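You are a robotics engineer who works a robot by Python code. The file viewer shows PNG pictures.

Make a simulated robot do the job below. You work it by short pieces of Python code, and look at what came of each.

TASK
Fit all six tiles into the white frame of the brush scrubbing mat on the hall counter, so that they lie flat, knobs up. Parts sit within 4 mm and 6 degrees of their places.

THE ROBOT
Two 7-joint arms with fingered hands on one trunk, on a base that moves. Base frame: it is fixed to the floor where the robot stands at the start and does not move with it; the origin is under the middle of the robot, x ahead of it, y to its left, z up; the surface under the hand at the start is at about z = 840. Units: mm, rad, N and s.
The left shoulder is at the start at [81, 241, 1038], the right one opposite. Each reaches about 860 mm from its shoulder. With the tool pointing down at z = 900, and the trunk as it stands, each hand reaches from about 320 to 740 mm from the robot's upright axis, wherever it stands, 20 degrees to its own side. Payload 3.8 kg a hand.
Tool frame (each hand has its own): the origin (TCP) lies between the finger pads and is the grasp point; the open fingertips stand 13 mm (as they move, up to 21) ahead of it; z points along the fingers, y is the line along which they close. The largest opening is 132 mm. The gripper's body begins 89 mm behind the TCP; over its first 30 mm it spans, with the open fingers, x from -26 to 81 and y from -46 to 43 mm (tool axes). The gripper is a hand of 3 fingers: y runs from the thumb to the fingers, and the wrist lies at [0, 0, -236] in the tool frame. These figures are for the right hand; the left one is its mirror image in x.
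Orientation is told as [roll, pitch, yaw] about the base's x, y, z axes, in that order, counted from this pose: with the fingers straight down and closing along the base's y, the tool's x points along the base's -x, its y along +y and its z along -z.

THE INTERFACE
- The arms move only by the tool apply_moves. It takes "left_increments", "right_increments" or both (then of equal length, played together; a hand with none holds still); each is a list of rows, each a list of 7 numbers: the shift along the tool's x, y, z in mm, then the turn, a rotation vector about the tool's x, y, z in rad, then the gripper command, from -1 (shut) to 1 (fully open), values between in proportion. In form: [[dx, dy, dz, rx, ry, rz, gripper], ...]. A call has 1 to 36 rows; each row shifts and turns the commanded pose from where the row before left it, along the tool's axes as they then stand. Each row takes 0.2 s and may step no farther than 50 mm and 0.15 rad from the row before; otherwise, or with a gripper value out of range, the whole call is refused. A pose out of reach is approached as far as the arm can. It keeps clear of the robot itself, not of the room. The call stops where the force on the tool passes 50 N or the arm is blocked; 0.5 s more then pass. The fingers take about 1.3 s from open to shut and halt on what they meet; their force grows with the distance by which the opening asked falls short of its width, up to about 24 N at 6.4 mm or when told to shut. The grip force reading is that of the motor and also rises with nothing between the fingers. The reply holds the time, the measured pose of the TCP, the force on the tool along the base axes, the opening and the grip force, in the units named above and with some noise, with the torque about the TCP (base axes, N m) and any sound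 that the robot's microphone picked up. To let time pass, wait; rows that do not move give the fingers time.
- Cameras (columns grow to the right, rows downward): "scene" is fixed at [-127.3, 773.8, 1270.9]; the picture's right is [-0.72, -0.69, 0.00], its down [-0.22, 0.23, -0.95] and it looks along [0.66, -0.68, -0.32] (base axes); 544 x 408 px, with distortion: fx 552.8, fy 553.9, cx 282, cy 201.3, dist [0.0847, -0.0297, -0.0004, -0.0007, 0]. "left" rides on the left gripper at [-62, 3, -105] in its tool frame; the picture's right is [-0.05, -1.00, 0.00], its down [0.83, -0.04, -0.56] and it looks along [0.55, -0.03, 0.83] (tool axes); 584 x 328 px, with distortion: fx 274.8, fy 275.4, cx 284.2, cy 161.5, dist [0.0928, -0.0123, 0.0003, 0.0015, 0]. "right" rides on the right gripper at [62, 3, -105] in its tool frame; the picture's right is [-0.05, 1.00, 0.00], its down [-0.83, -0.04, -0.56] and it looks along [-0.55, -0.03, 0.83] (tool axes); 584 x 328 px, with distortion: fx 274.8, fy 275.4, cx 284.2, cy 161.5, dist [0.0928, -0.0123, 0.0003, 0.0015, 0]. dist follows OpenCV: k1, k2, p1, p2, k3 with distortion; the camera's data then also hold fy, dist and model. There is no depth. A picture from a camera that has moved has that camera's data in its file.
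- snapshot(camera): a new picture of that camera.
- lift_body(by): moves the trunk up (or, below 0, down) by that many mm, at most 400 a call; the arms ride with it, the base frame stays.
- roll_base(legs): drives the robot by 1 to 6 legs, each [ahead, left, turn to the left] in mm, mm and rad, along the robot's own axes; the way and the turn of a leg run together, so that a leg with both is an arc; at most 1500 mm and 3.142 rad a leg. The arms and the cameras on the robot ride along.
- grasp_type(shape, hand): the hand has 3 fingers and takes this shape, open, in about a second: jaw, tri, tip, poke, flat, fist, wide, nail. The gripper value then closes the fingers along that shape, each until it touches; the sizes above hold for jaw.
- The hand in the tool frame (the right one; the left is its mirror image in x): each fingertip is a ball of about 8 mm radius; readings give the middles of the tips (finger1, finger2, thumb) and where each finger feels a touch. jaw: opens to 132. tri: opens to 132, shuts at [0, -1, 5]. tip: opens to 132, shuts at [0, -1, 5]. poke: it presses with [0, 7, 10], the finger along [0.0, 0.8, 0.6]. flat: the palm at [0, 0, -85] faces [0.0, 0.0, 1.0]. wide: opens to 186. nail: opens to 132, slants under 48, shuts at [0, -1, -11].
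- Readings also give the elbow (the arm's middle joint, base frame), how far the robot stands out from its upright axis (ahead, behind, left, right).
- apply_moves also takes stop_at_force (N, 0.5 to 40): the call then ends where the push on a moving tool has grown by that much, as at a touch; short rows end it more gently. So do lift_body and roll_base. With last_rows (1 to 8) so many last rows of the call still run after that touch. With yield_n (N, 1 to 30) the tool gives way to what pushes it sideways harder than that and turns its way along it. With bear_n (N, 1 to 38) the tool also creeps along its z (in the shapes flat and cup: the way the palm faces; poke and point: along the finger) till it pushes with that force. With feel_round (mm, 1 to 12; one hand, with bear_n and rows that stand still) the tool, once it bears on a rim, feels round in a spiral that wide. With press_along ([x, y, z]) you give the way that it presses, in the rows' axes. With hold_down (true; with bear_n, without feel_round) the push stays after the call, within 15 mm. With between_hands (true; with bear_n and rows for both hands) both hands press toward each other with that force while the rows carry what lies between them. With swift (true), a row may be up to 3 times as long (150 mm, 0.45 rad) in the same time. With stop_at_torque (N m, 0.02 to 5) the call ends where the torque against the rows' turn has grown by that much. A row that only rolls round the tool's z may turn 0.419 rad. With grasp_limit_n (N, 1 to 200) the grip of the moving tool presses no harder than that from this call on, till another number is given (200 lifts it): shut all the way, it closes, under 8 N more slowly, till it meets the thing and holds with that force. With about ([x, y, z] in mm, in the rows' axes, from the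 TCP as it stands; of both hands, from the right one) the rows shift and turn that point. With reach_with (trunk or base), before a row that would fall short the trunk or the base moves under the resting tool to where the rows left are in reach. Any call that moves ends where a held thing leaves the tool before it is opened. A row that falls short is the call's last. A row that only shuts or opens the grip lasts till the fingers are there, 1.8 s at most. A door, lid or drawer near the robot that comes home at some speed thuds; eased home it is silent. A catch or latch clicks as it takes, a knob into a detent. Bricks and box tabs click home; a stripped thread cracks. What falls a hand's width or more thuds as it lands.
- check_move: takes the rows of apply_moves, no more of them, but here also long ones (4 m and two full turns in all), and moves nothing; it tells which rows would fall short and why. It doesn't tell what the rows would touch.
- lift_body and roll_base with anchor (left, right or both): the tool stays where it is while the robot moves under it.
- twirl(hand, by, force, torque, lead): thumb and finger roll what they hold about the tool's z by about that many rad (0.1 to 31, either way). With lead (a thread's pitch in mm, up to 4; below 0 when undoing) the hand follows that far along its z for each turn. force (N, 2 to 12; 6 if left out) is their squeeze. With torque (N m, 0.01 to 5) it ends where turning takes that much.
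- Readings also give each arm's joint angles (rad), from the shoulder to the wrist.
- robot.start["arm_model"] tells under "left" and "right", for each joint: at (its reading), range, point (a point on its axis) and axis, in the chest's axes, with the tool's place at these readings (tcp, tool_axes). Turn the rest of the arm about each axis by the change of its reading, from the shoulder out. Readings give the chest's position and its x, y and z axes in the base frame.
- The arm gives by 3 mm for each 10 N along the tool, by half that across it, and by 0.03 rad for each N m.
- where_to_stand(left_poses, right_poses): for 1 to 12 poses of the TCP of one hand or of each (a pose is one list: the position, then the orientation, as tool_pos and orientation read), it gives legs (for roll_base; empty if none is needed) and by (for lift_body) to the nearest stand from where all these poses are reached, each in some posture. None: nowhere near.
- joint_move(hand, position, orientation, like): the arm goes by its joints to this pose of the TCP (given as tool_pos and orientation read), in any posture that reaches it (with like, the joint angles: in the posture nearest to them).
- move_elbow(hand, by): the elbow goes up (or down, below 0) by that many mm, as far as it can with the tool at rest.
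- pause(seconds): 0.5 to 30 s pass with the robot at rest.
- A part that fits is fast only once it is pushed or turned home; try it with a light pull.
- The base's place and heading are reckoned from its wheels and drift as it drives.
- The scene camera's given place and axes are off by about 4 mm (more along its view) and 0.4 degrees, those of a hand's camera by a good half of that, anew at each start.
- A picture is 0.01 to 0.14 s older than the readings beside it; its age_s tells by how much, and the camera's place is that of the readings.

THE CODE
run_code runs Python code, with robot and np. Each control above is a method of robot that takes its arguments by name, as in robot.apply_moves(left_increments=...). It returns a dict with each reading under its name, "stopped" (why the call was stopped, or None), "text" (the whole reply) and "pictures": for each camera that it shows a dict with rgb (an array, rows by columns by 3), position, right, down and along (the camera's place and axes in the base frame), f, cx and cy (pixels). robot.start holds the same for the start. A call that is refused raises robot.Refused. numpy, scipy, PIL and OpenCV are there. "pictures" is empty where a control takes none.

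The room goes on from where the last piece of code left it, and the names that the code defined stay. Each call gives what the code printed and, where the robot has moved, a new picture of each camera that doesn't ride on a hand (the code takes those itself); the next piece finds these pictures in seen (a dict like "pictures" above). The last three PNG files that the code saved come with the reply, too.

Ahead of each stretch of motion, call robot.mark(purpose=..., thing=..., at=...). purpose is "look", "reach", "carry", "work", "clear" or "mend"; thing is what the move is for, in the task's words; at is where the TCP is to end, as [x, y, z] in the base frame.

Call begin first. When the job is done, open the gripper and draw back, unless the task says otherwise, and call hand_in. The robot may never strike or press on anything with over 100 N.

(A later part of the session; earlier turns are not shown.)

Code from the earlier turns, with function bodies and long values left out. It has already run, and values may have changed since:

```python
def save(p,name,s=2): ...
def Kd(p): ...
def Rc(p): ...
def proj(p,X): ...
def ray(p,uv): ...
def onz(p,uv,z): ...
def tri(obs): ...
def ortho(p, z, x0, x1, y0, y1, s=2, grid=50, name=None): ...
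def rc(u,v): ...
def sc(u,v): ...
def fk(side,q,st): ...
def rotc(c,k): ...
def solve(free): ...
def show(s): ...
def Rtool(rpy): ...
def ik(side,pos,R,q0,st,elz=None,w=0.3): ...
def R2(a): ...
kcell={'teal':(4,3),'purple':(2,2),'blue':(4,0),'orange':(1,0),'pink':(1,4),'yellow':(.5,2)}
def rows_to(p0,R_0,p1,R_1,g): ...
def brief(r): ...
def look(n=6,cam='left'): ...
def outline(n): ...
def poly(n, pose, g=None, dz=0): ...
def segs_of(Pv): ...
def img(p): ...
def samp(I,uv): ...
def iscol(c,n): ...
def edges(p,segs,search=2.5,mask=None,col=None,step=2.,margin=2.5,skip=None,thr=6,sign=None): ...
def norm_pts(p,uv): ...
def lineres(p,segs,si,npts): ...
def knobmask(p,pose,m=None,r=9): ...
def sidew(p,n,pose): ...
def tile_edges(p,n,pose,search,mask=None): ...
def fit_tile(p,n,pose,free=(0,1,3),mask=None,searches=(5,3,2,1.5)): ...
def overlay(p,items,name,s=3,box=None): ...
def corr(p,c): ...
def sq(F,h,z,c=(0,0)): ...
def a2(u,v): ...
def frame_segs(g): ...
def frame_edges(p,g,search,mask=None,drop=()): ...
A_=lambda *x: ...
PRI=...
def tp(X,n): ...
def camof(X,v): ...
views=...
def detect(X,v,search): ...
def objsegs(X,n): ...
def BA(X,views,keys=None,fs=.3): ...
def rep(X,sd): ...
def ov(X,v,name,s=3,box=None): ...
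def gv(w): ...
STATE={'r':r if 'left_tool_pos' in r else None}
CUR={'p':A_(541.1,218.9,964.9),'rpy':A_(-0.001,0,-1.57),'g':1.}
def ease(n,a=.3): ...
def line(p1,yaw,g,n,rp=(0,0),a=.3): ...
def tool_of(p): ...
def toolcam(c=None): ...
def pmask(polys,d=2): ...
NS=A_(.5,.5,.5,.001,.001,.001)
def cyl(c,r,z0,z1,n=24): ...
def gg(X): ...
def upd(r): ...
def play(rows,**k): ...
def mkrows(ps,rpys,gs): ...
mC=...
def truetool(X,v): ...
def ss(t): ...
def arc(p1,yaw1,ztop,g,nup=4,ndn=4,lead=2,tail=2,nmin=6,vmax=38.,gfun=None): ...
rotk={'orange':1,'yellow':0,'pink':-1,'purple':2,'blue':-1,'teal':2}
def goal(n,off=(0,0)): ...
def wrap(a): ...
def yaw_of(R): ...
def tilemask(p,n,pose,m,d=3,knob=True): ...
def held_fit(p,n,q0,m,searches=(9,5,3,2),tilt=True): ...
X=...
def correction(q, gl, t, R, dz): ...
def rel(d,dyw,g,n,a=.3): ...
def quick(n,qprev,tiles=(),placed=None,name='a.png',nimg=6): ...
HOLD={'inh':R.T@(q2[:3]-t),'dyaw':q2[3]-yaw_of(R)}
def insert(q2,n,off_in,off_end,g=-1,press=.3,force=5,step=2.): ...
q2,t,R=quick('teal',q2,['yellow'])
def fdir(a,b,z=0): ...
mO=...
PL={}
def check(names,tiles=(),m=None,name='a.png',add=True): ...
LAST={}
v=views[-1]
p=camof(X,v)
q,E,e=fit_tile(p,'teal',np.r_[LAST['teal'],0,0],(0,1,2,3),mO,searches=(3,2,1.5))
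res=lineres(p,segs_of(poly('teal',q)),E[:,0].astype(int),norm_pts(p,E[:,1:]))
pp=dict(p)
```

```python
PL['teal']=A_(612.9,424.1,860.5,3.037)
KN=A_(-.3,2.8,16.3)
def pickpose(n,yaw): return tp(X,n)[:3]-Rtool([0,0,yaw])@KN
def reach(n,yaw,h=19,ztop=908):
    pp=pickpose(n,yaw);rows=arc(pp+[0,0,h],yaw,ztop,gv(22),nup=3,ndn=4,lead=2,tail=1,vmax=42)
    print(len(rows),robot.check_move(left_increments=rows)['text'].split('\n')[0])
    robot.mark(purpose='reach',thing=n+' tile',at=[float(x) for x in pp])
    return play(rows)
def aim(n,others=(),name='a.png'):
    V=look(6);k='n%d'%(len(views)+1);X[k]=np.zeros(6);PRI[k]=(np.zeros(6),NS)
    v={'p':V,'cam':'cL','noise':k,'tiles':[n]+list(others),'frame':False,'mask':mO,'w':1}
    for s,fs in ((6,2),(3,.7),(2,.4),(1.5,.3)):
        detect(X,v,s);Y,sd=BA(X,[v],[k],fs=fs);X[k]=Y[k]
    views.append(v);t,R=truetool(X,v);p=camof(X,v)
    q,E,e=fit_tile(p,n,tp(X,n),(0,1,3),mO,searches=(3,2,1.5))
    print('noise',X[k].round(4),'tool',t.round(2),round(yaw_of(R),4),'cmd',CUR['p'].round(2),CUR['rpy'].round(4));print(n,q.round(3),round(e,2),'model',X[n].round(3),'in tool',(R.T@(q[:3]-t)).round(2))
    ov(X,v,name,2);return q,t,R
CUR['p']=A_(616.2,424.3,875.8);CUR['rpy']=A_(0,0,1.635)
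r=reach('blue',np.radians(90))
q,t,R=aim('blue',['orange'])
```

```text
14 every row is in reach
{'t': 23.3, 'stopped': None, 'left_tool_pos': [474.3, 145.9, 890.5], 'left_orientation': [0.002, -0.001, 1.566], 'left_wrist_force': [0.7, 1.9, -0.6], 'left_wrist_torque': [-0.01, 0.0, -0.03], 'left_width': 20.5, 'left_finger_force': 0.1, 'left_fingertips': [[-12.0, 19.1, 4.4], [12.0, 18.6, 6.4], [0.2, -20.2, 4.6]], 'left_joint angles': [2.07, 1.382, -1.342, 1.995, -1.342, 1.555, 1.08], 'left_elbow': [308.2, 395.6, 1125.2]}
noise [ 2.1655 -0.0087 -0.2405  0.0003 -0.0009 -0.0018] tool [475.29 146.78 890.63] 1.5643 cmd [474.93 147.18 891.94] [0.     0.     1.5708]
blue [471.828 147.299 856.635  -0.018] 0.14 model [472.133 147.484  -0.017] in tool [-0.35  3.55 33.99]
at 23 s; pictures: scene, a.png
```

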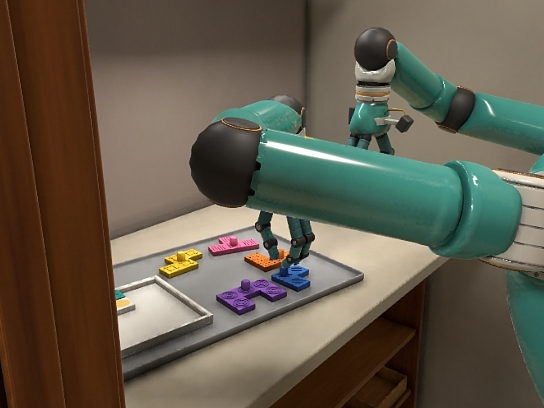

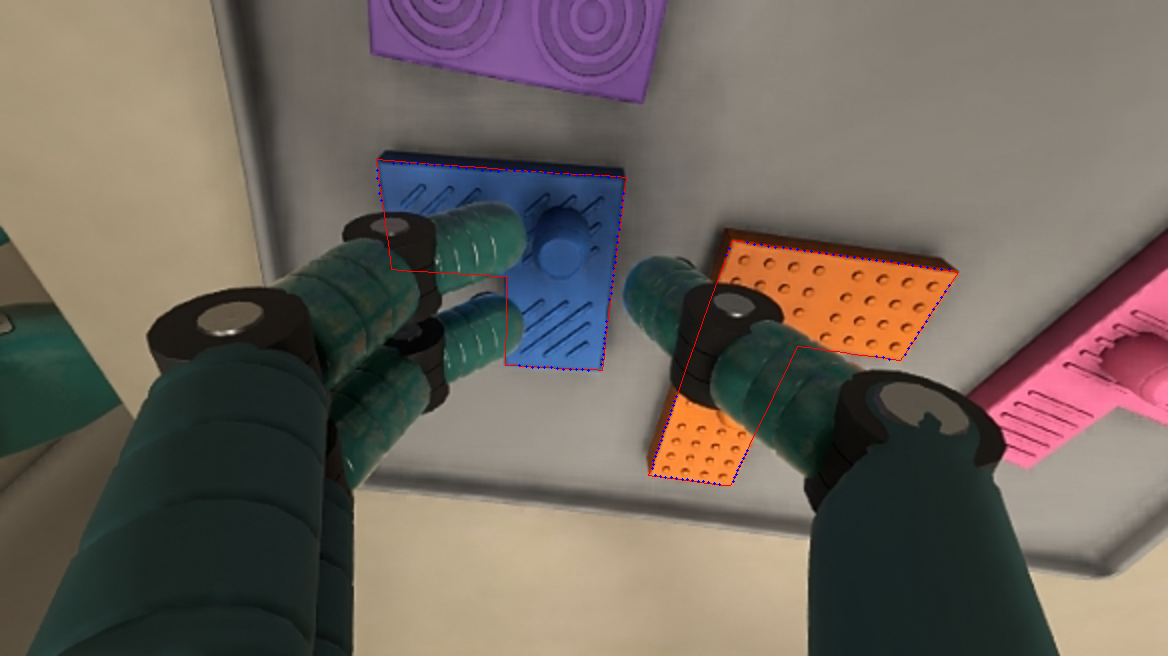

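```python
def grasp(n,q,t,R):
    d=R@(R.T@(q[:3]-t)-KN);print('move',d.round(2))
    r=play(rel(d,0,gv(22),3)+[[0,0,0,0,0,0,-1]],grasp_limit_n=12);print(r.get('left_touch'))
    V=look(6);k='n%d'%(len(views)+1);v={'p':V,'cam':'cL'};t,R=truetool(X,v);p=camof(X,v)
    q,e,q2,e2,E=held_fit(p,n,np.r_[t+R@KN,q[3]],mC,searches=(7,4,2.5,2))
    HOLD['inh']=R.T@(q2[:3]-t);HOLD['dyaw']=q2[3]-yaw_of(R)
    print('tool',t.round(2),'cmd',CUR['p'].round(2),'tile',q.round(3),round(e,2),q2.round(3),round(e2,2),'in hand',HOLD['inh'].round(2))
    overlay(p,[(segs_of(poly(n,q2)),E)],'a.png',2)
grasp('blue',q,t,R)
```

```text
move [ -0.7    0.13 -17.69]
{'t': 25.4, 'stopped': None, 'left_tool_pos': [472.6, 146.9, 873.9], 'left_orientation': [0.002, -0.001, 1.566], 'left_wrist_force': [0.5, -1.0, 0.0], 'left_wrist_torque': [-0.01, 0.0, -0.01], 'left_width': 3.9, 'left_finger_force': 11.4, 'left_fingertips': [[-11.7, 10.0, 5.2], [12.0, 10.7, 5.1], [0.3, -10.8, 4.3]], 'left_joint angles': [2.035, 1.381, -1.353, 2.007, -1.374, 1.524, 1.084], 'left_elbow': [311.8, 396.0, 1117.9]}
[[-6.6, 6.8, 4.8], [6.3, 7.9, 5.2], [0.8, -4.0, 3.3]]
tool [471.91 148.07 873.47] cmd [474.23 147.32 874.24] tile [468.897 150.926 857.175  -0.023   0.      0.   ] 0.12 [468.826 151.11  857.071  -0.017   0.034  -0.013] 0.1 in hand [-2.96  3.08 16.41]
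at 25 s; pictures: scene, a.png
```

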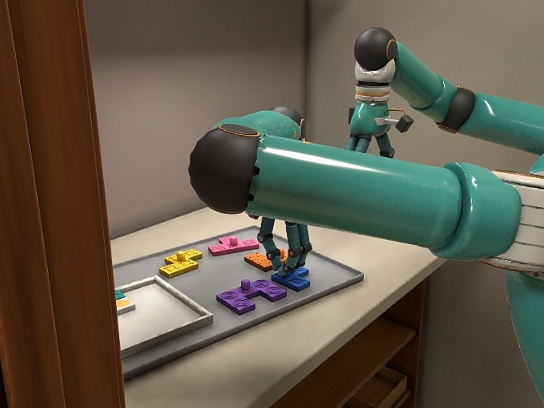

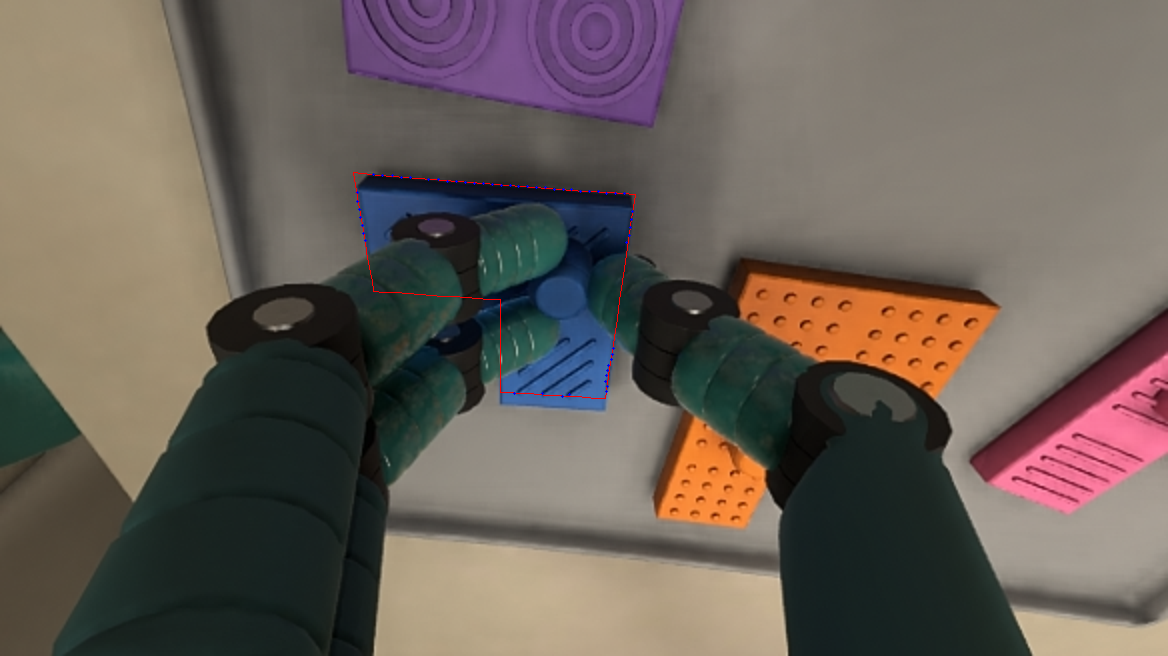

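```python
def tile_edges(p,n,pose,search,mask=None):
    w=sidew(p,n,pose);sg=segs_of(poly(n,pose));m=knobmask(p,pose,mask)
    E1=edges(p,sg,search,m,n,skip=w>.6)
    E2=edges(p,sg,search,m,n,skip=w<2.5,sign=[-1]*len(sg))
    return np.concatenate([E1,E2])
def inhand(n,yaw):
    V=look(6);v={'p':V,'cam':'cL'};t,R=truetool(X,v);p=camof(X,v)
    q,e,q2,e2,E=held_fit(p,n,np.r_[t+R@KN,yaw],mC,searches=(5,3,2))
    HOLD['inh']=R.T@(q2[:3]-t);HOLD['dyaw']=q2[3]-yaw_of(R)
    print('tool',t.round(2),'cmd',CUR['p'].round(2),'tile',q.round(3),round(e,2),q2.round(3),round(e2,2),'in hand',HOLD['inh'].round(2))
    overlay(p,[(segs_of(poly(n,q2)),E)],'a.png',2)
def grasp(n,q,t,R):
    d=R@(R.T@(q[:3]-t)-KN);print('move',d.round(2))
    r=play(rel(d,0,gv(22),3)+[[0,0,0,0,0,0,-1]],grasp_limit_n=12);print(r.get('left_touch'))
    inhand(n,q[3])
inhand('blue',-.018)
```

```text
tool [471.91 148.07 873.47] cmd [474.23 147.32 874.24] tile [468.813 147.902 857.175  -0.02    0.      0.   ] 0.18 [468.786 147.698 856.691  -0.019  -0.002   0.002] 0.14 in hand [ 0.45  3.11 16.78]
at 25 s; pictures: a.png
```

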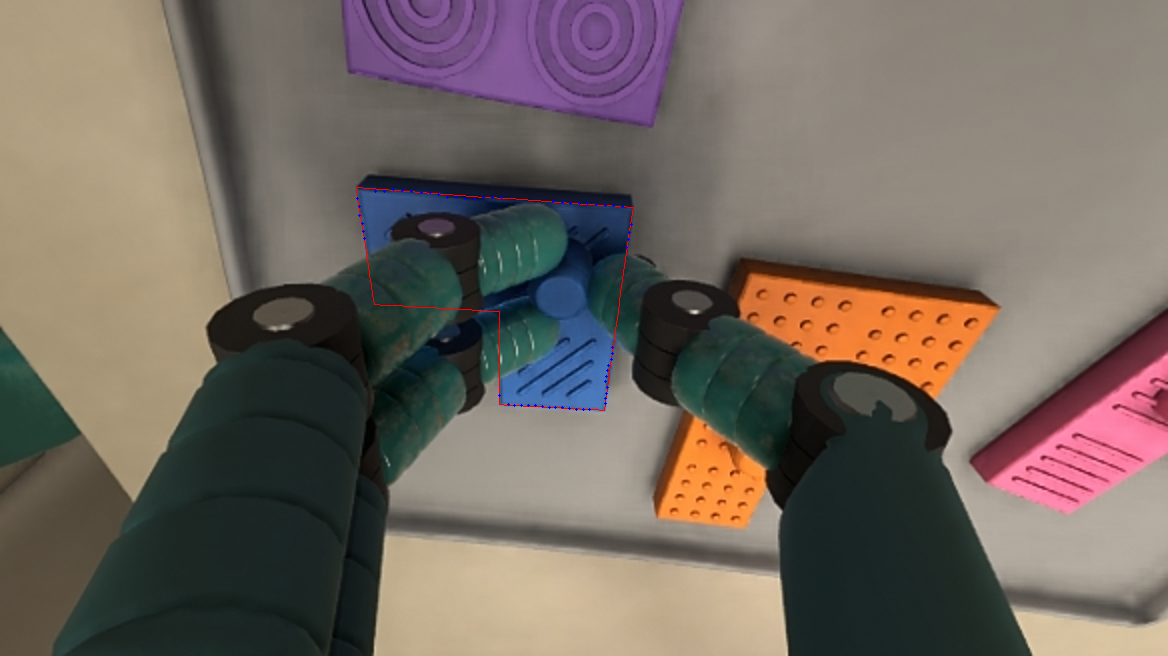

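```python
def goal(n,off=(0,0)):
    F=X['F'];xy=F[:2]+R2(F[2])@((A_(*kcell[n])-2)*X['pitch'][0]+off)
    return A_(xy[0],xy[1],X['zf'][0]+9.4,F[2]+rotk[n]*np.pi/2)
def carry(n,off,turn,h=14.,ztop=913):
    gl=goal(n,off);y=CUR['rpy'][2]+turn;yaw1=y+wrap(gl[3]-HOLD['dyaw']-y)
    tgt=gl[:3]-Rtool([0,0,yaw1])@HOLD['inh']+[0,0,h]
    rows=arc(tgt,yaw1,ztop,-1,nup=4,ndn=5,lead=3,tail=2)
    c=robot.check_move(left_increments=rows)['text'].split('\n')[0];print(len(rows),c,tgt.round(1),yaw1)
    assert c.startswith('every row')
    robot.mark(purpose='carry',thing=n+' tile',at=[float(x) for x in tgt-[0,0,h]])
    return play(rows)
def quick(n,tiles=(),name='a.png',nimg=6):
    V=look(nimg);k='n%d'%(len(views)+1);X[k]=np.zeros(6);PRI[k]=(np.zeros(6),NS*[2,2,2,1.5,1.5,1.5])
    v={'p':V,'cam':'cL','noise':k,'tiles':list(tiles),'frame':True,'mask':mC,'w':1}
    t,R=truetool(X,v);p=camof(X,v)
    q,e,q2,e2,E=held_fit(p,n,np.r_[t+R@HOLD['inh'],yaw_of(R)+HOLD['dyaw']],mC,searches=(6,4,2.5,2))
    mh=tilemask(p,n,q2,mC);m=mh
    for o in PL: m=tilemask(p,o,PL[o],m,d=2)
    v['mask']=m
    for s,fs in ((6,2),(3,.7),(2,.4),(1.5,.3)):
        detect(X,v,s);Y,sd=BA(X,[v],[k],fs=fs);X[k]=Y[k]
    views.append(v)
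    t,R=truetool(X,v);p=camof(X,v)
    q,e,q2,e2,E=held_fit(p,n,np.r_[t+R@(truetool(X,{'p':V,'cam':'cL'})[1].T@(q2[:3]-truetool(X,{'p':V,'cam':'cL'})[0])),q2[3]],mC,searches=(3,2))
    HOLD['inh']=R.T@(q2[:3]-t);HOLD['dyaw']=q2[3]-yaw_of(R)
    gl=goal(n);d=R2(-X['F'][2])@(q2[:2]-gl[:2])
    print('noise',X[k].round(4),'sd',sd[k][:3].round(2),'tool',t.round(2),round(yaw_of(R),4),'cmd',CUR['p'].round(2));print('tile',q2.round(4),round(e2,3),len(E),'in hand',HOLD['inh'].round(2),round(wrap(HOLD['dyaw']),4))
    print('error in frame axes',d.round(2),'dz',round(q2[2]-gl[2],2),'yaw deg',round(np.degrees(wrap(q2[3]-gl[3])),2))
    it=[(objsegs(X,o[0]),o[1]) for o in v['obs']]+[(segs_of(poly(n,q2)),E)]
    for o in PL:
        try:
            qo,Eo,eo=fit_tile(p,o,PL[o],(0,1,3),mh,searches=(3,2,1.5));go=goal(o)
            print(' placed',o,(R2(-X['F'][2])@(qo[:2]-go[:2])).round(2),round(np.degrees(wrap(qo[3]-go[3])),2),round(eo,2),len(Eo));it.append((segs_of(poly(o,qo)),Eo))
        except Exception as ex: print(' placed',o,'not seen')
    pp=dict(p);pp['rgb']=(255*(p['rgbf']/255)**.75).astype(np.uint8)
    overlay(pp,it,name,3)
    return q2,t,R
r=carry('blue',(-1,.3),-np.pi/2)
q2,t,R=quick('blue')
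```

```text
20 every row is in reach [600.7 325.4 890.9] -0.09503804052435338
{'t': 26.8, 'stopped': 'stopped in row 5 (left hand): the held thing left the tool; the commanded pose is now the measured one', 'left_tool_pos': [474.3, 147.8, 908.2], 'left_orientation': [-0.001, -0.002, 1.562], 'left_wrist_force': [0.0, 0.2, -0.1], 'left_wrist_torque': [-0.01, 0.0, 0.04], 'left_width': 1.1, 'left_finger_force': 12.1, 'left_fingertips': [[-12.0, 3.6, 2.5], [11.8, 3.9, 3.4], [0.3, -2.3, 1.8]], 'left_joint angles': [2.086, 1.386, -1.311, 1.979, -1.318, 1.595, 1.065], 'left_elbow': [308.2, 396.3, 1129.0]}
Traceback (most recent call last):
  File "code29", line 17, in quick
    q,e,q2,e2,E=held_fit(p,n,np.r_[t+R@HOLD['inh'],yaw_of(R)+HOLD['dyaw']],mC,searches=(6,4,2.5,2))
                ~~~~~~~~^^^^^^^^^^^^^^^^^^^^^^^^^^^^^^^^^^^^^^^^^^^^^^^^^^^^^^^^^^^^^^^^^^^^^^^^^^^
  File "code21", line 11, in held_fit
    q,E,e=fit_tile(p,n,np.r_[q0[:4],0,0],(0,1,3),m,searches=searches)
          ~~~~~~~~^^^^^^^^^^^^^^^^^^^^^^^^^^^^^^^^^^^^^^^^^^^^^^^^^^^
  File "code11", line 82, in fit_tile
    E=tile_edges(p,n,pose,s,mask);si=E[:,0].astype(int);npt=norm_pts(p,E[:,1:])
                                                            ~~~~~~~~^^^^^^^^^^^
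  File "code11", line 58, in norm_pts
    K,d=Kd(p);n=cv2.undistortPointsIter(np.ascontiguousarray(uv,float).reshape(-1,1,2),K,d,None,None,(3,50,1e-9)).reshape(-1,2);return np.c_[n,np.ones(len(n))]
                ~~~~~~~~~~~~~~~~~~~~~~~^^^^^^^^^^^^^^^^^^^^^^^^^^^^^^^^^^^^^^^^^^^^^^^^^^^^^^^^^^^^^^^^^^^^^^^^^^
cv2.error: OpenCV(4.12.0) /io/opencv/modules/calib3d/src/undistort.dispatch.cpp:347: error: (-215:Assertion failed) CV_IS_MAT(_src) && CV_IS_MAT(_dst) && (_src->rows == 1 || _src->cols == 1) && (_dst->rows == 1 || _dst->cols == 1) && _src->cols + _src->rows - 1 == _dst->rows + _dst->cols - 1 && (CV_MAT_TYPE(_src->type) == CV_32FC2 || CV_MAT_TYPE(_src->type) == CV_64FC2) && (CV_MAT_TYPE(_dst->type) == CV_32FC2 || CV_MAT_TYPE(_dst->type) == CV_64FC2) in function 'cvUndistortPointsInternal'
at 27 s; pictures: scene
```

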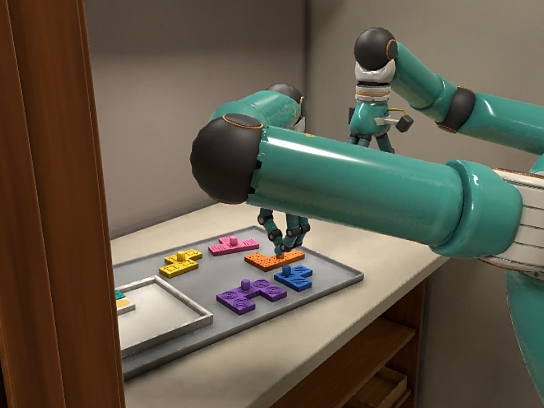

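```python
V=look(6);k='n%d'%(len(views)+1);X[k]=np.zeros(6);PRI[k]=(np.zeros(6),NS*2)
v={'p':V,'cam':'cL','noise':k,'tiles':['orange','purple'],'frame':False,'mask':mC,'w':1}
for s,fs in ((6,2),(3,.7),(2,.4),(1.5,.3)):
    detect(X,v,s);Y,sd=BA(X,[v],[k],fs=fs);X[k]=Y[k]
views.append(v);t,R=truetool(X,v);p=camof(X,v)
q,E,e=fit_tile(p,'blue',tp(X,'blue'),(0,1,3),mC,searches=(9,6,3,2,1.5));print(X[k],t,q,e,len(E))
overlay(p,[(objsegs(X,o[0]),o[1]) for o in v['obs']]+[(segs_of(poly('blue',q)),E),(cyl(q,7,q[2],q[2]+16),None)],'a.png',3)
print(STATE['r']['text'])
```

```text
[ 1.36090696  0.70429308  0.98576615 -0.00096493 -0.0015797   0.00019448] [475.86781509 147.31493876 908.29729473] [468.90845797 142.48732634 856.63524293  -0.09394013] 0.1852760758672734 46
t: 26.8
left_tool_pos: [474.3, 147.8, 908.2]
left_orientation: [-0.001, -0.002, 1.562]
left_wrist_force: [0.0, 0.2, -0.1]
left_wrist_torque: [-0.01, 0.0, 0.04]
left_width: 1.1
left_finger_force: 12.1
left_shape: jaw
left_fingertips: [[-12.0, 3.6, 2.5], [11.8, 3.9, 3.4], [0.3, -2.3, 1.8]]
left_joint angles: [2.086, 1.386, -1.311, 1.979, -1.318, 1.595, 1.065]
left_elbow: [308.2, 396.3, 1129.0]
right_tool_pos: [439.0, -47.0, 987.9]
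right_orientation: [0.001, -0.003, 0.0]
right_wrist_force: [0.2, 0.5, 0.5]
right_wrist_torque: [0.01, 0.01, -0.02]
right_width: 132.1
right_finger_force: 0.0
right_shape: jaw
right_fingertips: [[11.4, 74.0, 4.4], [-11.7, 73.7, 4.9], [0.4, -75.2, 4.1]]
right_joint angles: [2.107, 0.574, -0.869, 1.662, 1.698, -2.012, 0.023]
right_elbow: [413.7, -312.1, 1093.3]
left joints allow a turn about the tool's z of: [4.014, -1.92]
trunk travel left (down, up): [-349.0, 132.0]
robot x, y, heading: [1.5, -68.1, 0.0]
stands out: [528.0, 280.0, 534.0, 315.0]
chest position: [46.4, -71.1, 1047.5]
chest axes: [[0.8734, -0.0018, -0.487], [0.0021, 1.0, 0.0], [0.487, -0.001, 0.8734]]
stopped in row 5 (left hand): the held thing left the tool; the commanded pose is now the measured one
at 27 s; pictures: a.png
```

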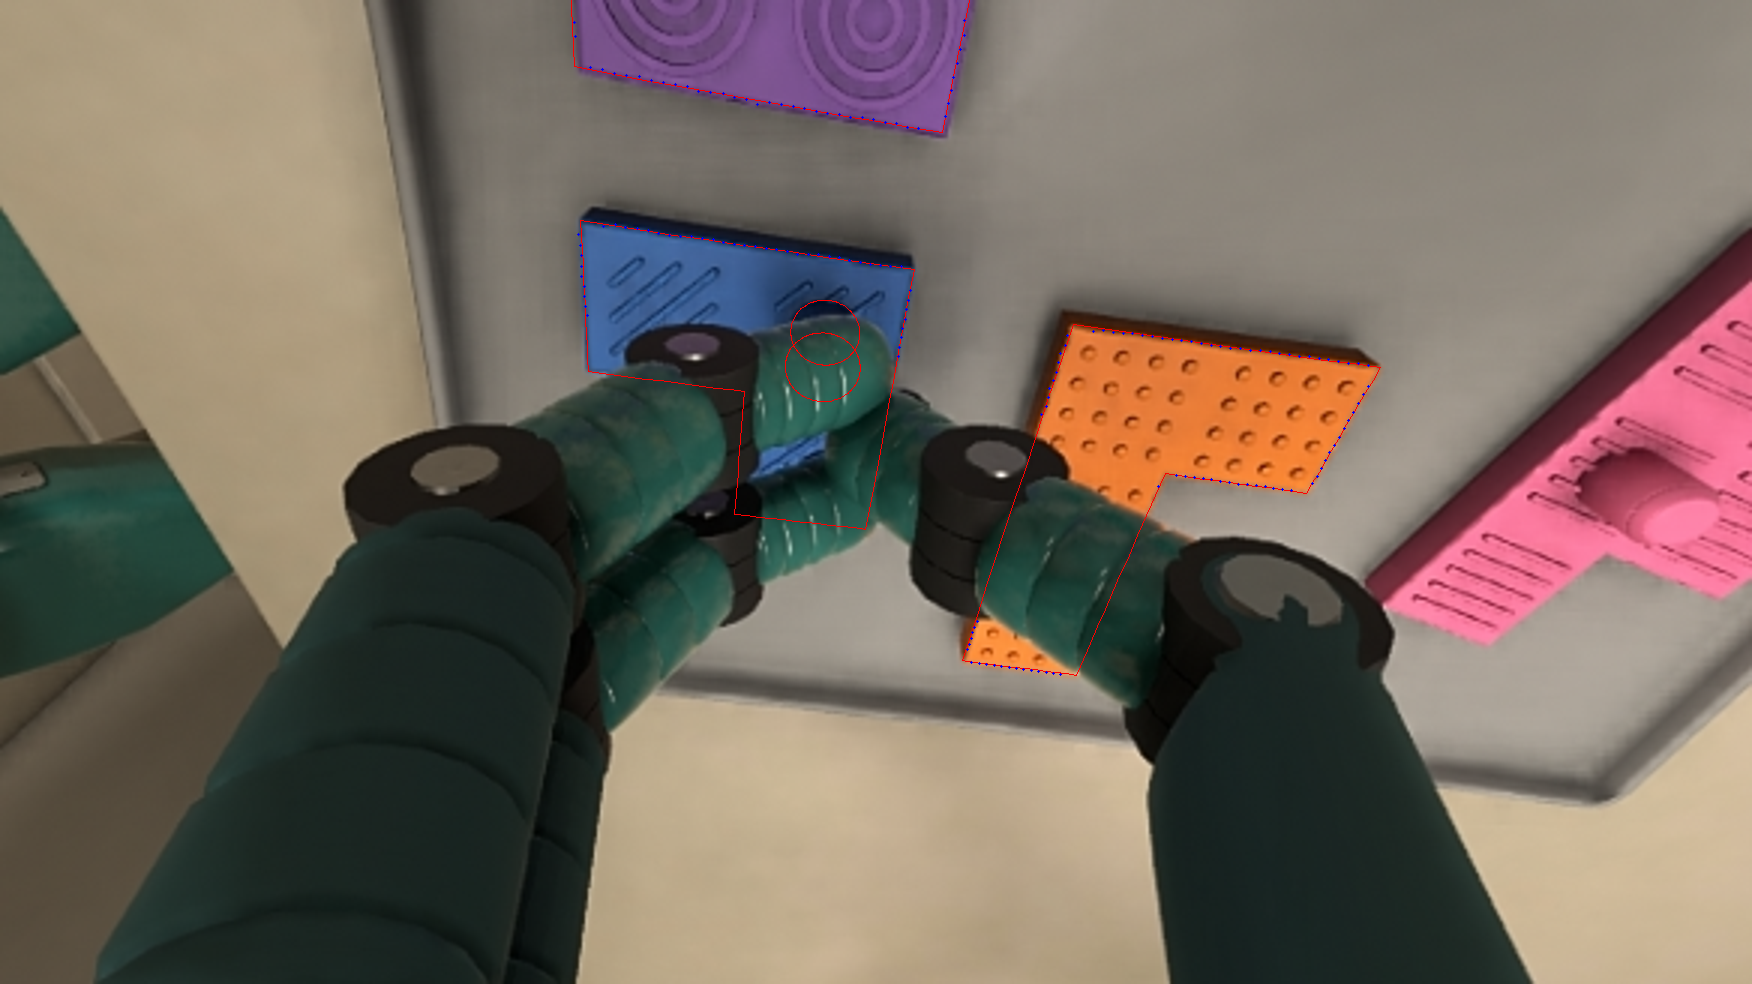

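```python
X['blue0']=X['blue'].copy();X['blue']=A_(q[0],q[1],q[3])
for w in views:
    if 'obs' in w: w['obs']=[o for o in w['obs'] if o[0]!='blue']
KN=A_(0,3.1,15.0);GH=gv(3)
robot.mark(purpose='mend',thing='blue tile',at=[float(x) for x in pickpose('blue',1.564)])
def grasp(n,q,t,R,nrows=3):
    d=R@(R.T@(q[:3]-t)-KN);print('move',d.round(2))
    r=play(rel(d,0,gv(22),nrows)+[[0,0,0,0,0,0,GH]],grasp_limit_n=6);print(r.get('left_touch'))
    inhand(n,q[3])
CUR['rpy']=A_(0,0,1.563)
grasp('blue',q,t,R,5)
```

```text
move [ -3.91  -4.9  -36.65]
{'t': 29.1, 'stopped': None, 'left_tool_pos': [471.0, 142.7, 871.4], 'left_orientation': [-0.001, -0.002, 1.562], 'left_wrist_force': [0.0, -0.4, -0.4], 'left_wrist_torque': [-0.01, 0.0, 0.03], 'left_width': 6.7, 'left_finger_force': 6.2, 'left_fingertips': [[-11.4, 12.1, 5.0], [11.4, 10.7, 4.4], [-0.2, -10.4, 3.8]], 'left_joint angles': [2.018, 1.37, -1.332, 2.019, -1.382, 1.527, 1.098], 'left_elbow': [310.7, 394.5, 1115.8]}
[[-7.2, 7.8, 4.4], [5.9, 7.9, 5.3], [-0.1, -4.2, 4.6]]
tool [469.92 144.02 871.76] cmd [470.39 142.9  871.55] tile [466.212 144.031 856.755  -0.099   0.      0.   ] 0.29 [466.339 144.485 857.844  -0.101   0.009  -0.011] 0.1 in hand [-0.4   3.6  13.91]
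at 29 s; pictures: scene, a.png
```

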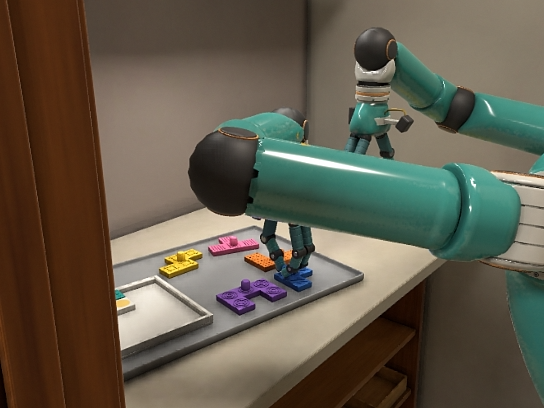

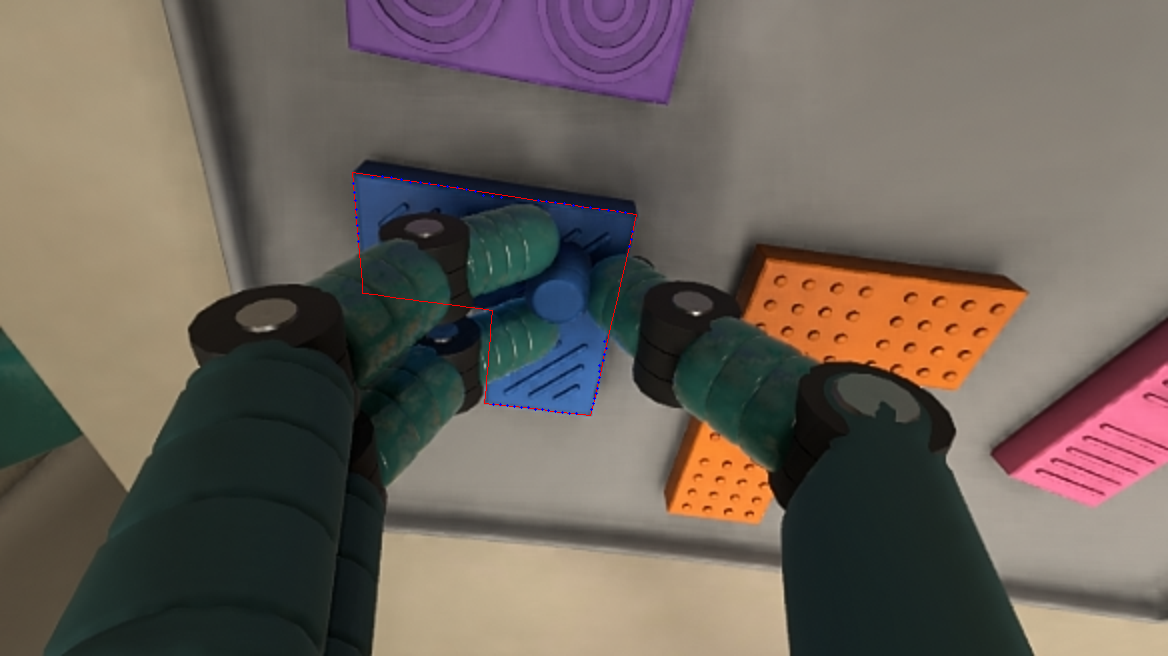

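```python
def carry(n,off,turn,h=14.,ztop=910):
    gl=goal(n,off);y=CUR['rpy'][2]+turn;yaw1=y+wrap(gl[3]-HOLD['dyaw']-y)
    tgt=gl[:3]-Rtool([0,0,yaw1])@HOLD['inh']+[0,0,h]
    rows=arc(tgt,yaw1,ztop,GH,nup=6,ndn=5,lead=4,tail=2,vmax=32)
    c=robot.check_move(left_increments=rows)['text'].split('\n')[0];print(len(rows),c,tgt.round(1),yaw1)
    assert c.startswith('every row')
    robot.mark(purpose='carry',thing=n+' tile',at=[float(x) for x in tgt-[0,0,h]])
    r=play(rows);print(r.get('left_touch'));return r
r=carry('blue',(-1,.3),-np.pi/2)
if r['stopped'] is None: q2,t,R=quick('blue')
```

```text
21 every row is in reach [600.1 325.  888.1] -0.02060095676488749
{'t': 33.6, 'stopped': None, 'left_tool_pos': [600.6, 323.2, 889.6], 'left_orientation': [0.002, 0.002, -0.021], 'left_wrist_force': [-0.3, 0.4, -0.6], 'left_wrist_torque': [-0.03, -0.01, 0.01], 'left_width': 6.5, 'left_finger_force': 5.7, 'left_fingertips': [[-11.4, 12.1, 5.0], [11.4, 10.7, 4.4], [-0.2, -10.4, 3.8]], 'left_joint angles': [1.932, 1.365, -1.272, 1.264, -1.438, 1.642, -1.236], 'left_elbow': [313.2, 396.8, 1101.2]}
[[-7.0, 7.6, 4.5], [6.6, 7.4, 5.4], [0.9, -3.7, 4.2]]
noise [ 1.1871 -0.1377  0.1664  0.0005  0.0004 -0.0023] sd [0.21 0.19 0.18] tool [600.26 323.2  888.81] -0.0216 cmd [600.06 324.96 888.06]
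tile [600.556  326.6931 874.1413  -1.6949  -0.0185  -0.0098] 0.101 55 in hand [-0.23  3.49 14.67] -1.6733
error in frame axes [-0.77 -1.54] dz 13.99 yaw deg -0.75
 placed teal [-0.04  2.11] 0.5 0.18 80
at 34 s; pictures: scene, a.png
```

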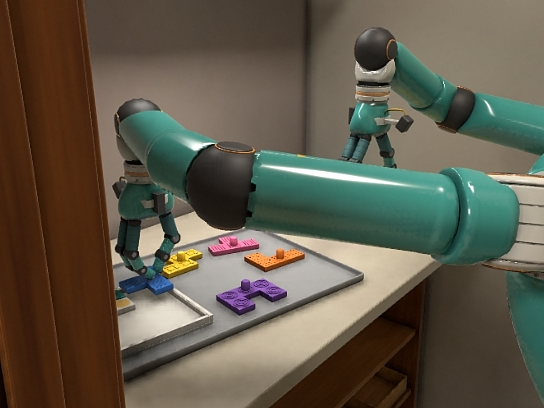

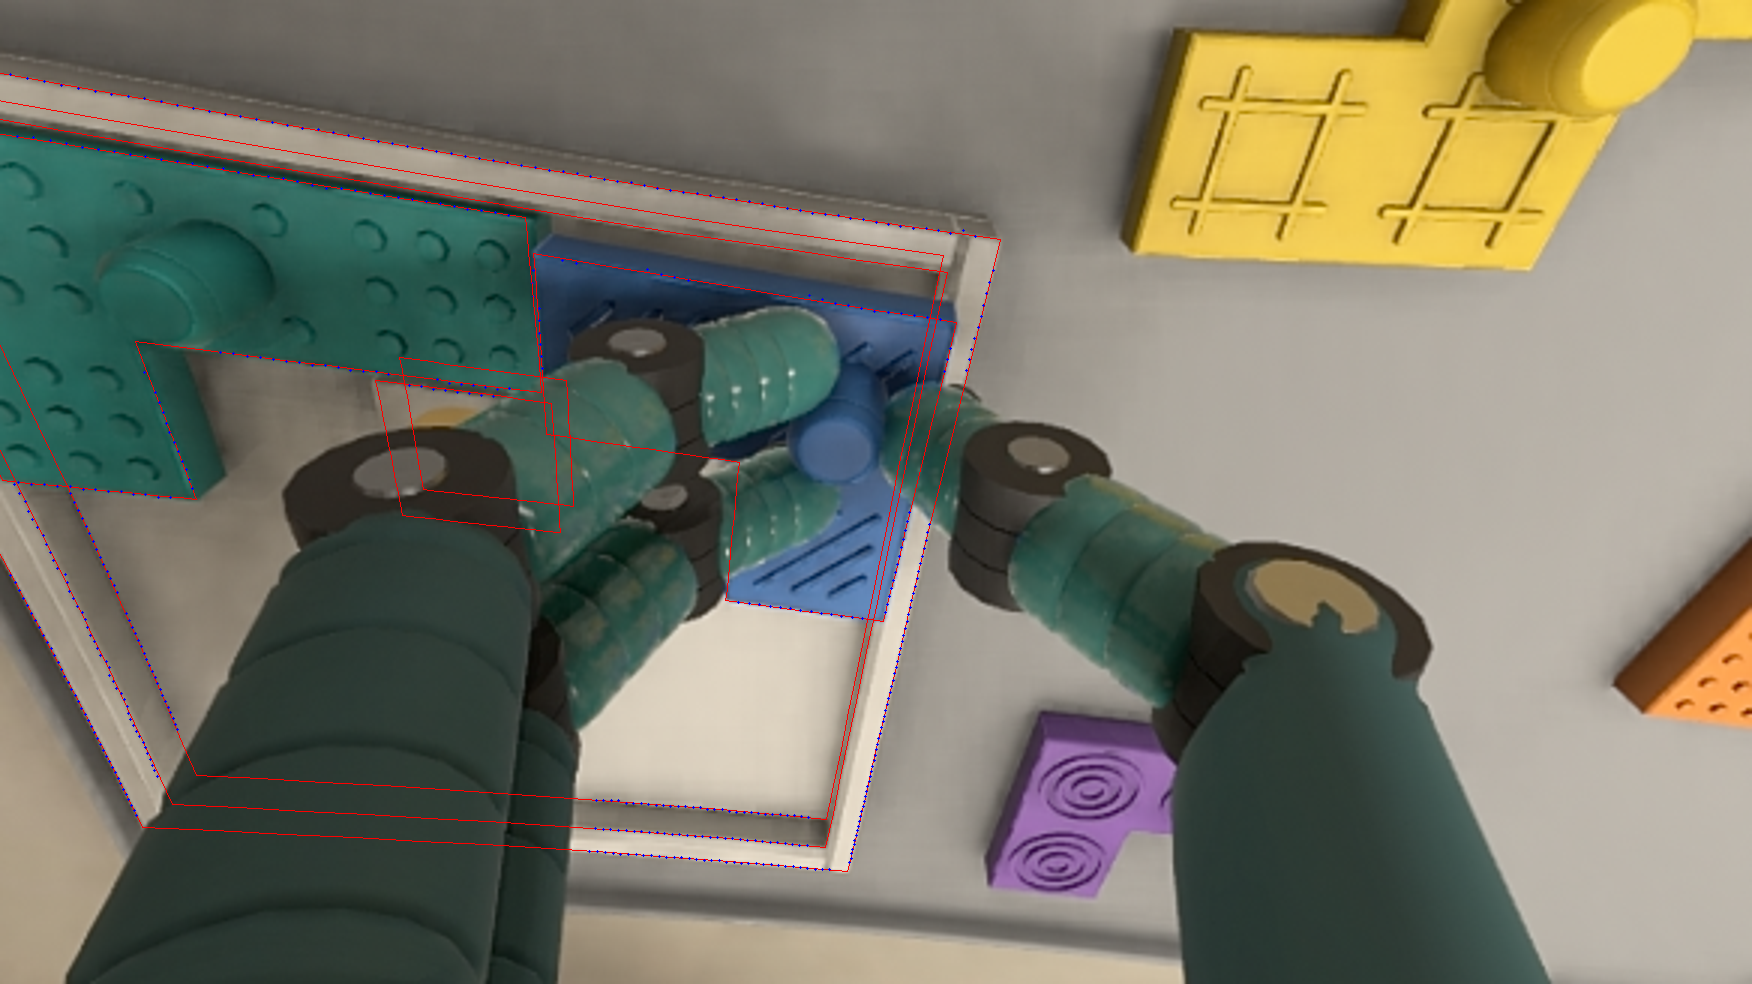

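```python
v=views[-1];p=camof(X,v);mh=tilemask(p,'blue',q2,mC)
for fr in ((0,1,2,3),(0,1,2,3,4,5)):
    qo,Eo,eo=fit_tile(p,'teal',np.r_[PL['teal'],0,0],fr,mh,searches=(3,2,1.5));go=goal('teal');print((R2(-X['F'][2])@(qo[:2]-go[:2])).round(2),qo.round(3),eo)
pp=dict(p);pp['rgb']=(255*(p['rgbf']/255)**.6).astype(np.uint8)
overlay(pp,[(segs_of(poly('teal',qo)),Eo),(segs_of(poly('teal',qo,dz=-9)),None),(cyl(qo,7,qo[2],qo[2]+16),None)],'a.png',7,(0,10,220,180))
```

```text
[0.3  1.47] [612.567 424.864 861.19    3.037   0.      0.   ] 0.12595730647937295
[0.73 1.02] [612.95  424.369 862.274   3.038  -0.004  -0.013] 0.1116263900809933
at 34 s; pictures: a.png
```

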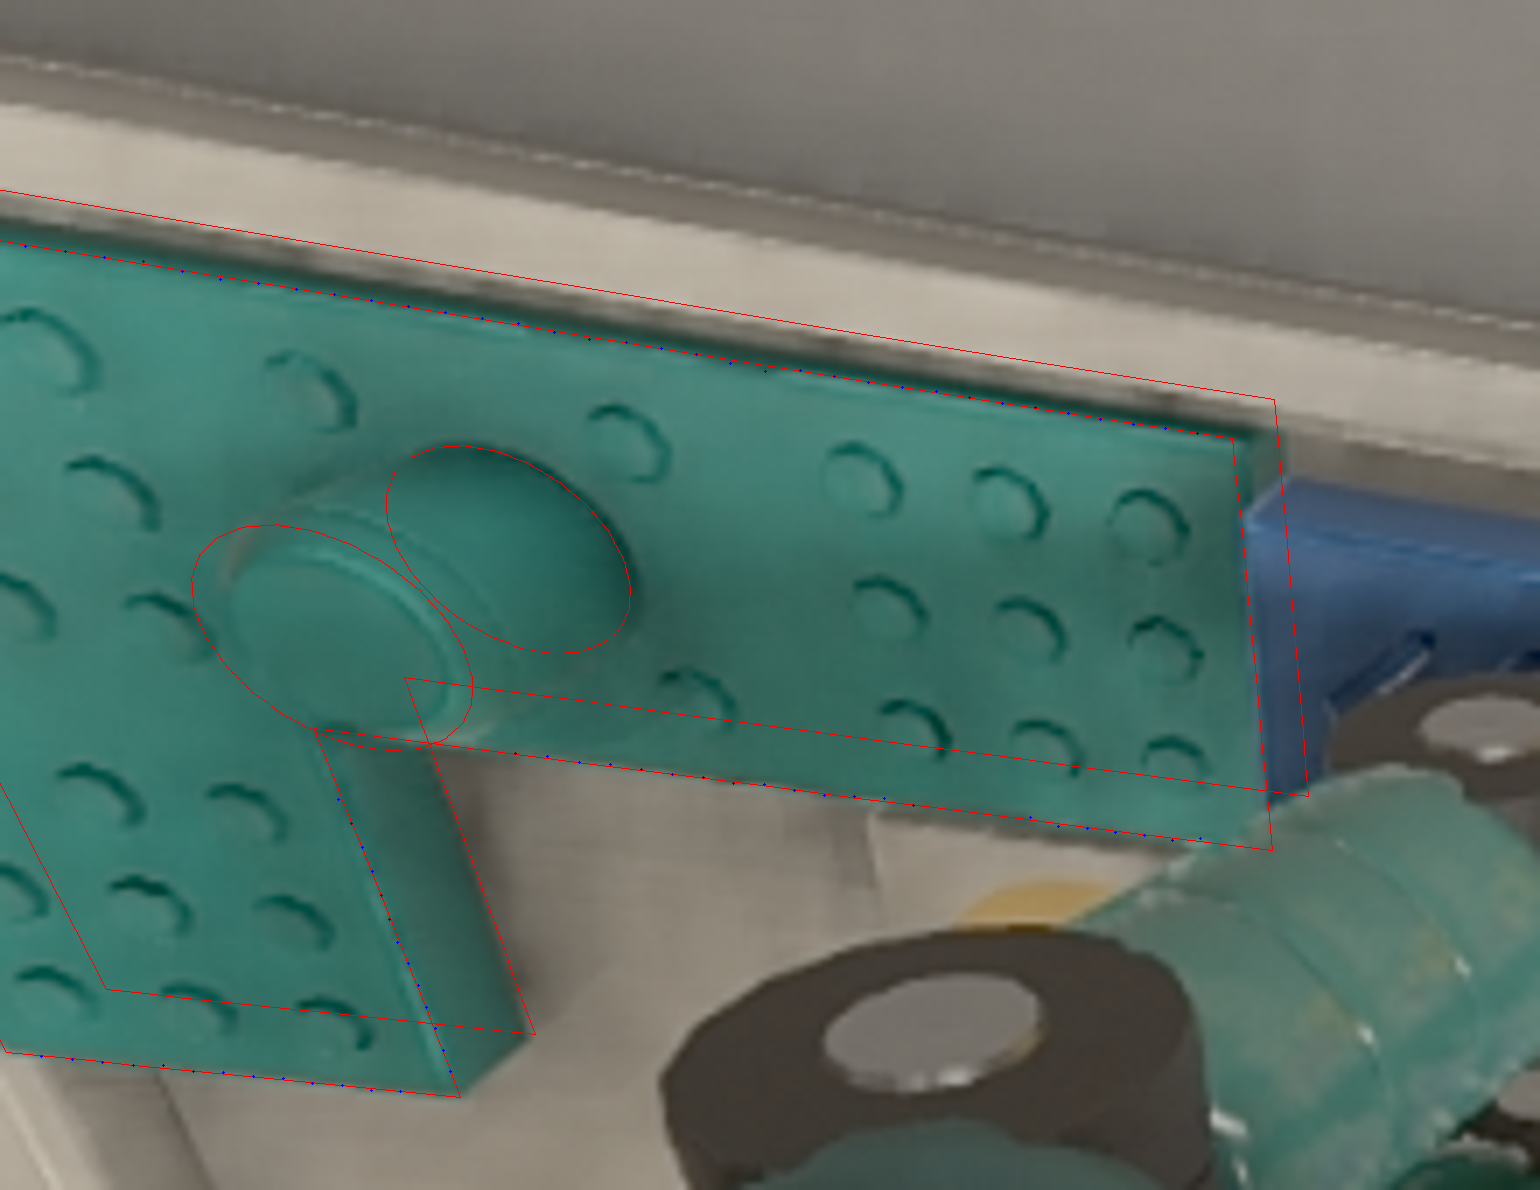

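```python
ZS=861.0
PL['teal']=A_(612.7,424.5,861.2,3.037)
def goal(n,off=(0,0)):
    F=X['F'];xy=F[:2]+R2(F[2])@((A_(*kcell[n])-2)*X['pitch'][0]+off)
    return A_(xy[0],xy[1],ZS,F[2]+rotk[n]*np.pi/2)
def insert(q2,n,off_in,off_end,press=0.,force=5,step=2.):
    gl=goal(n);H=q2[2]-gl[2]+press
    d1=goal(n,off_in)[:2]-q2[:2];d2=goal(n,off_end)[:2]-q2[:2];dyw=wrap(gl[3]-q2[3])
    m=int(np.ceil(H/step))+2;dz=H*ease(m,.35)
    ps=[];os_=[]
    for i in range(m):
        a=min(1,(i+1)/1.);b=ss((dz[i]-(H-5.5))/5)
        ps.append(CUR['p']+np.r_[d1*a+(d2-d1)*b,-dz[i]]);os_.append(CUR['rpy']+[0,0,dyw*a])
    return play(mkrows(ps,os_,[GH]*m),stop_at_force=force)
r=insert(q2,'blue',(-.8,.5),(.6,-.8))
q2,t,R=quick('blue')
```

```text
{'t': 35.7, 'stopped': None, 'left_tool_pos': [601.5, 324.9, 875.3], 'left_orientation': [0.001, -0.001, -0.013], 'left_wrist_force': [0.4, -1.1, 0.5], 'left_wrist_torque': [0.02, 0.06, -0.01], 'left_width': 6.7, 'left_finger_force': 5.7, 'left_fingertips': [[-11.4, 12.1, 5.0], [13.0, 10.2, 4.8], [-0.2, -10.4, 3.8]], 'left_joint angles': [1.908, 1.361, -1.274, 1.264, -1.443, 1.614, -1.23], 'left_elbow': [313.1, 398.6, 1096.2]}
noise [ 0.9942 -1.0007  0.4647 -0.0009 -0.0003 -0.0013] sd [0.2  0.18 0.19] tool [601.38 324.87 875.41] -0.0127 cmd [601.51 325.54 874.92]
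tile [601.3597 328.5703 860.7339  -1.6875   0.0105   0.0074] 0.105 57 in hand [ 0.05  3.68 14.68] -1.6748
error in frame axes [-0.18  0.41] dz -0.27 yaw deg -0.33
 placed teal [0.26 1.54] 0.35 0.14 73
at 36 s; pictures: scene, a.png
```

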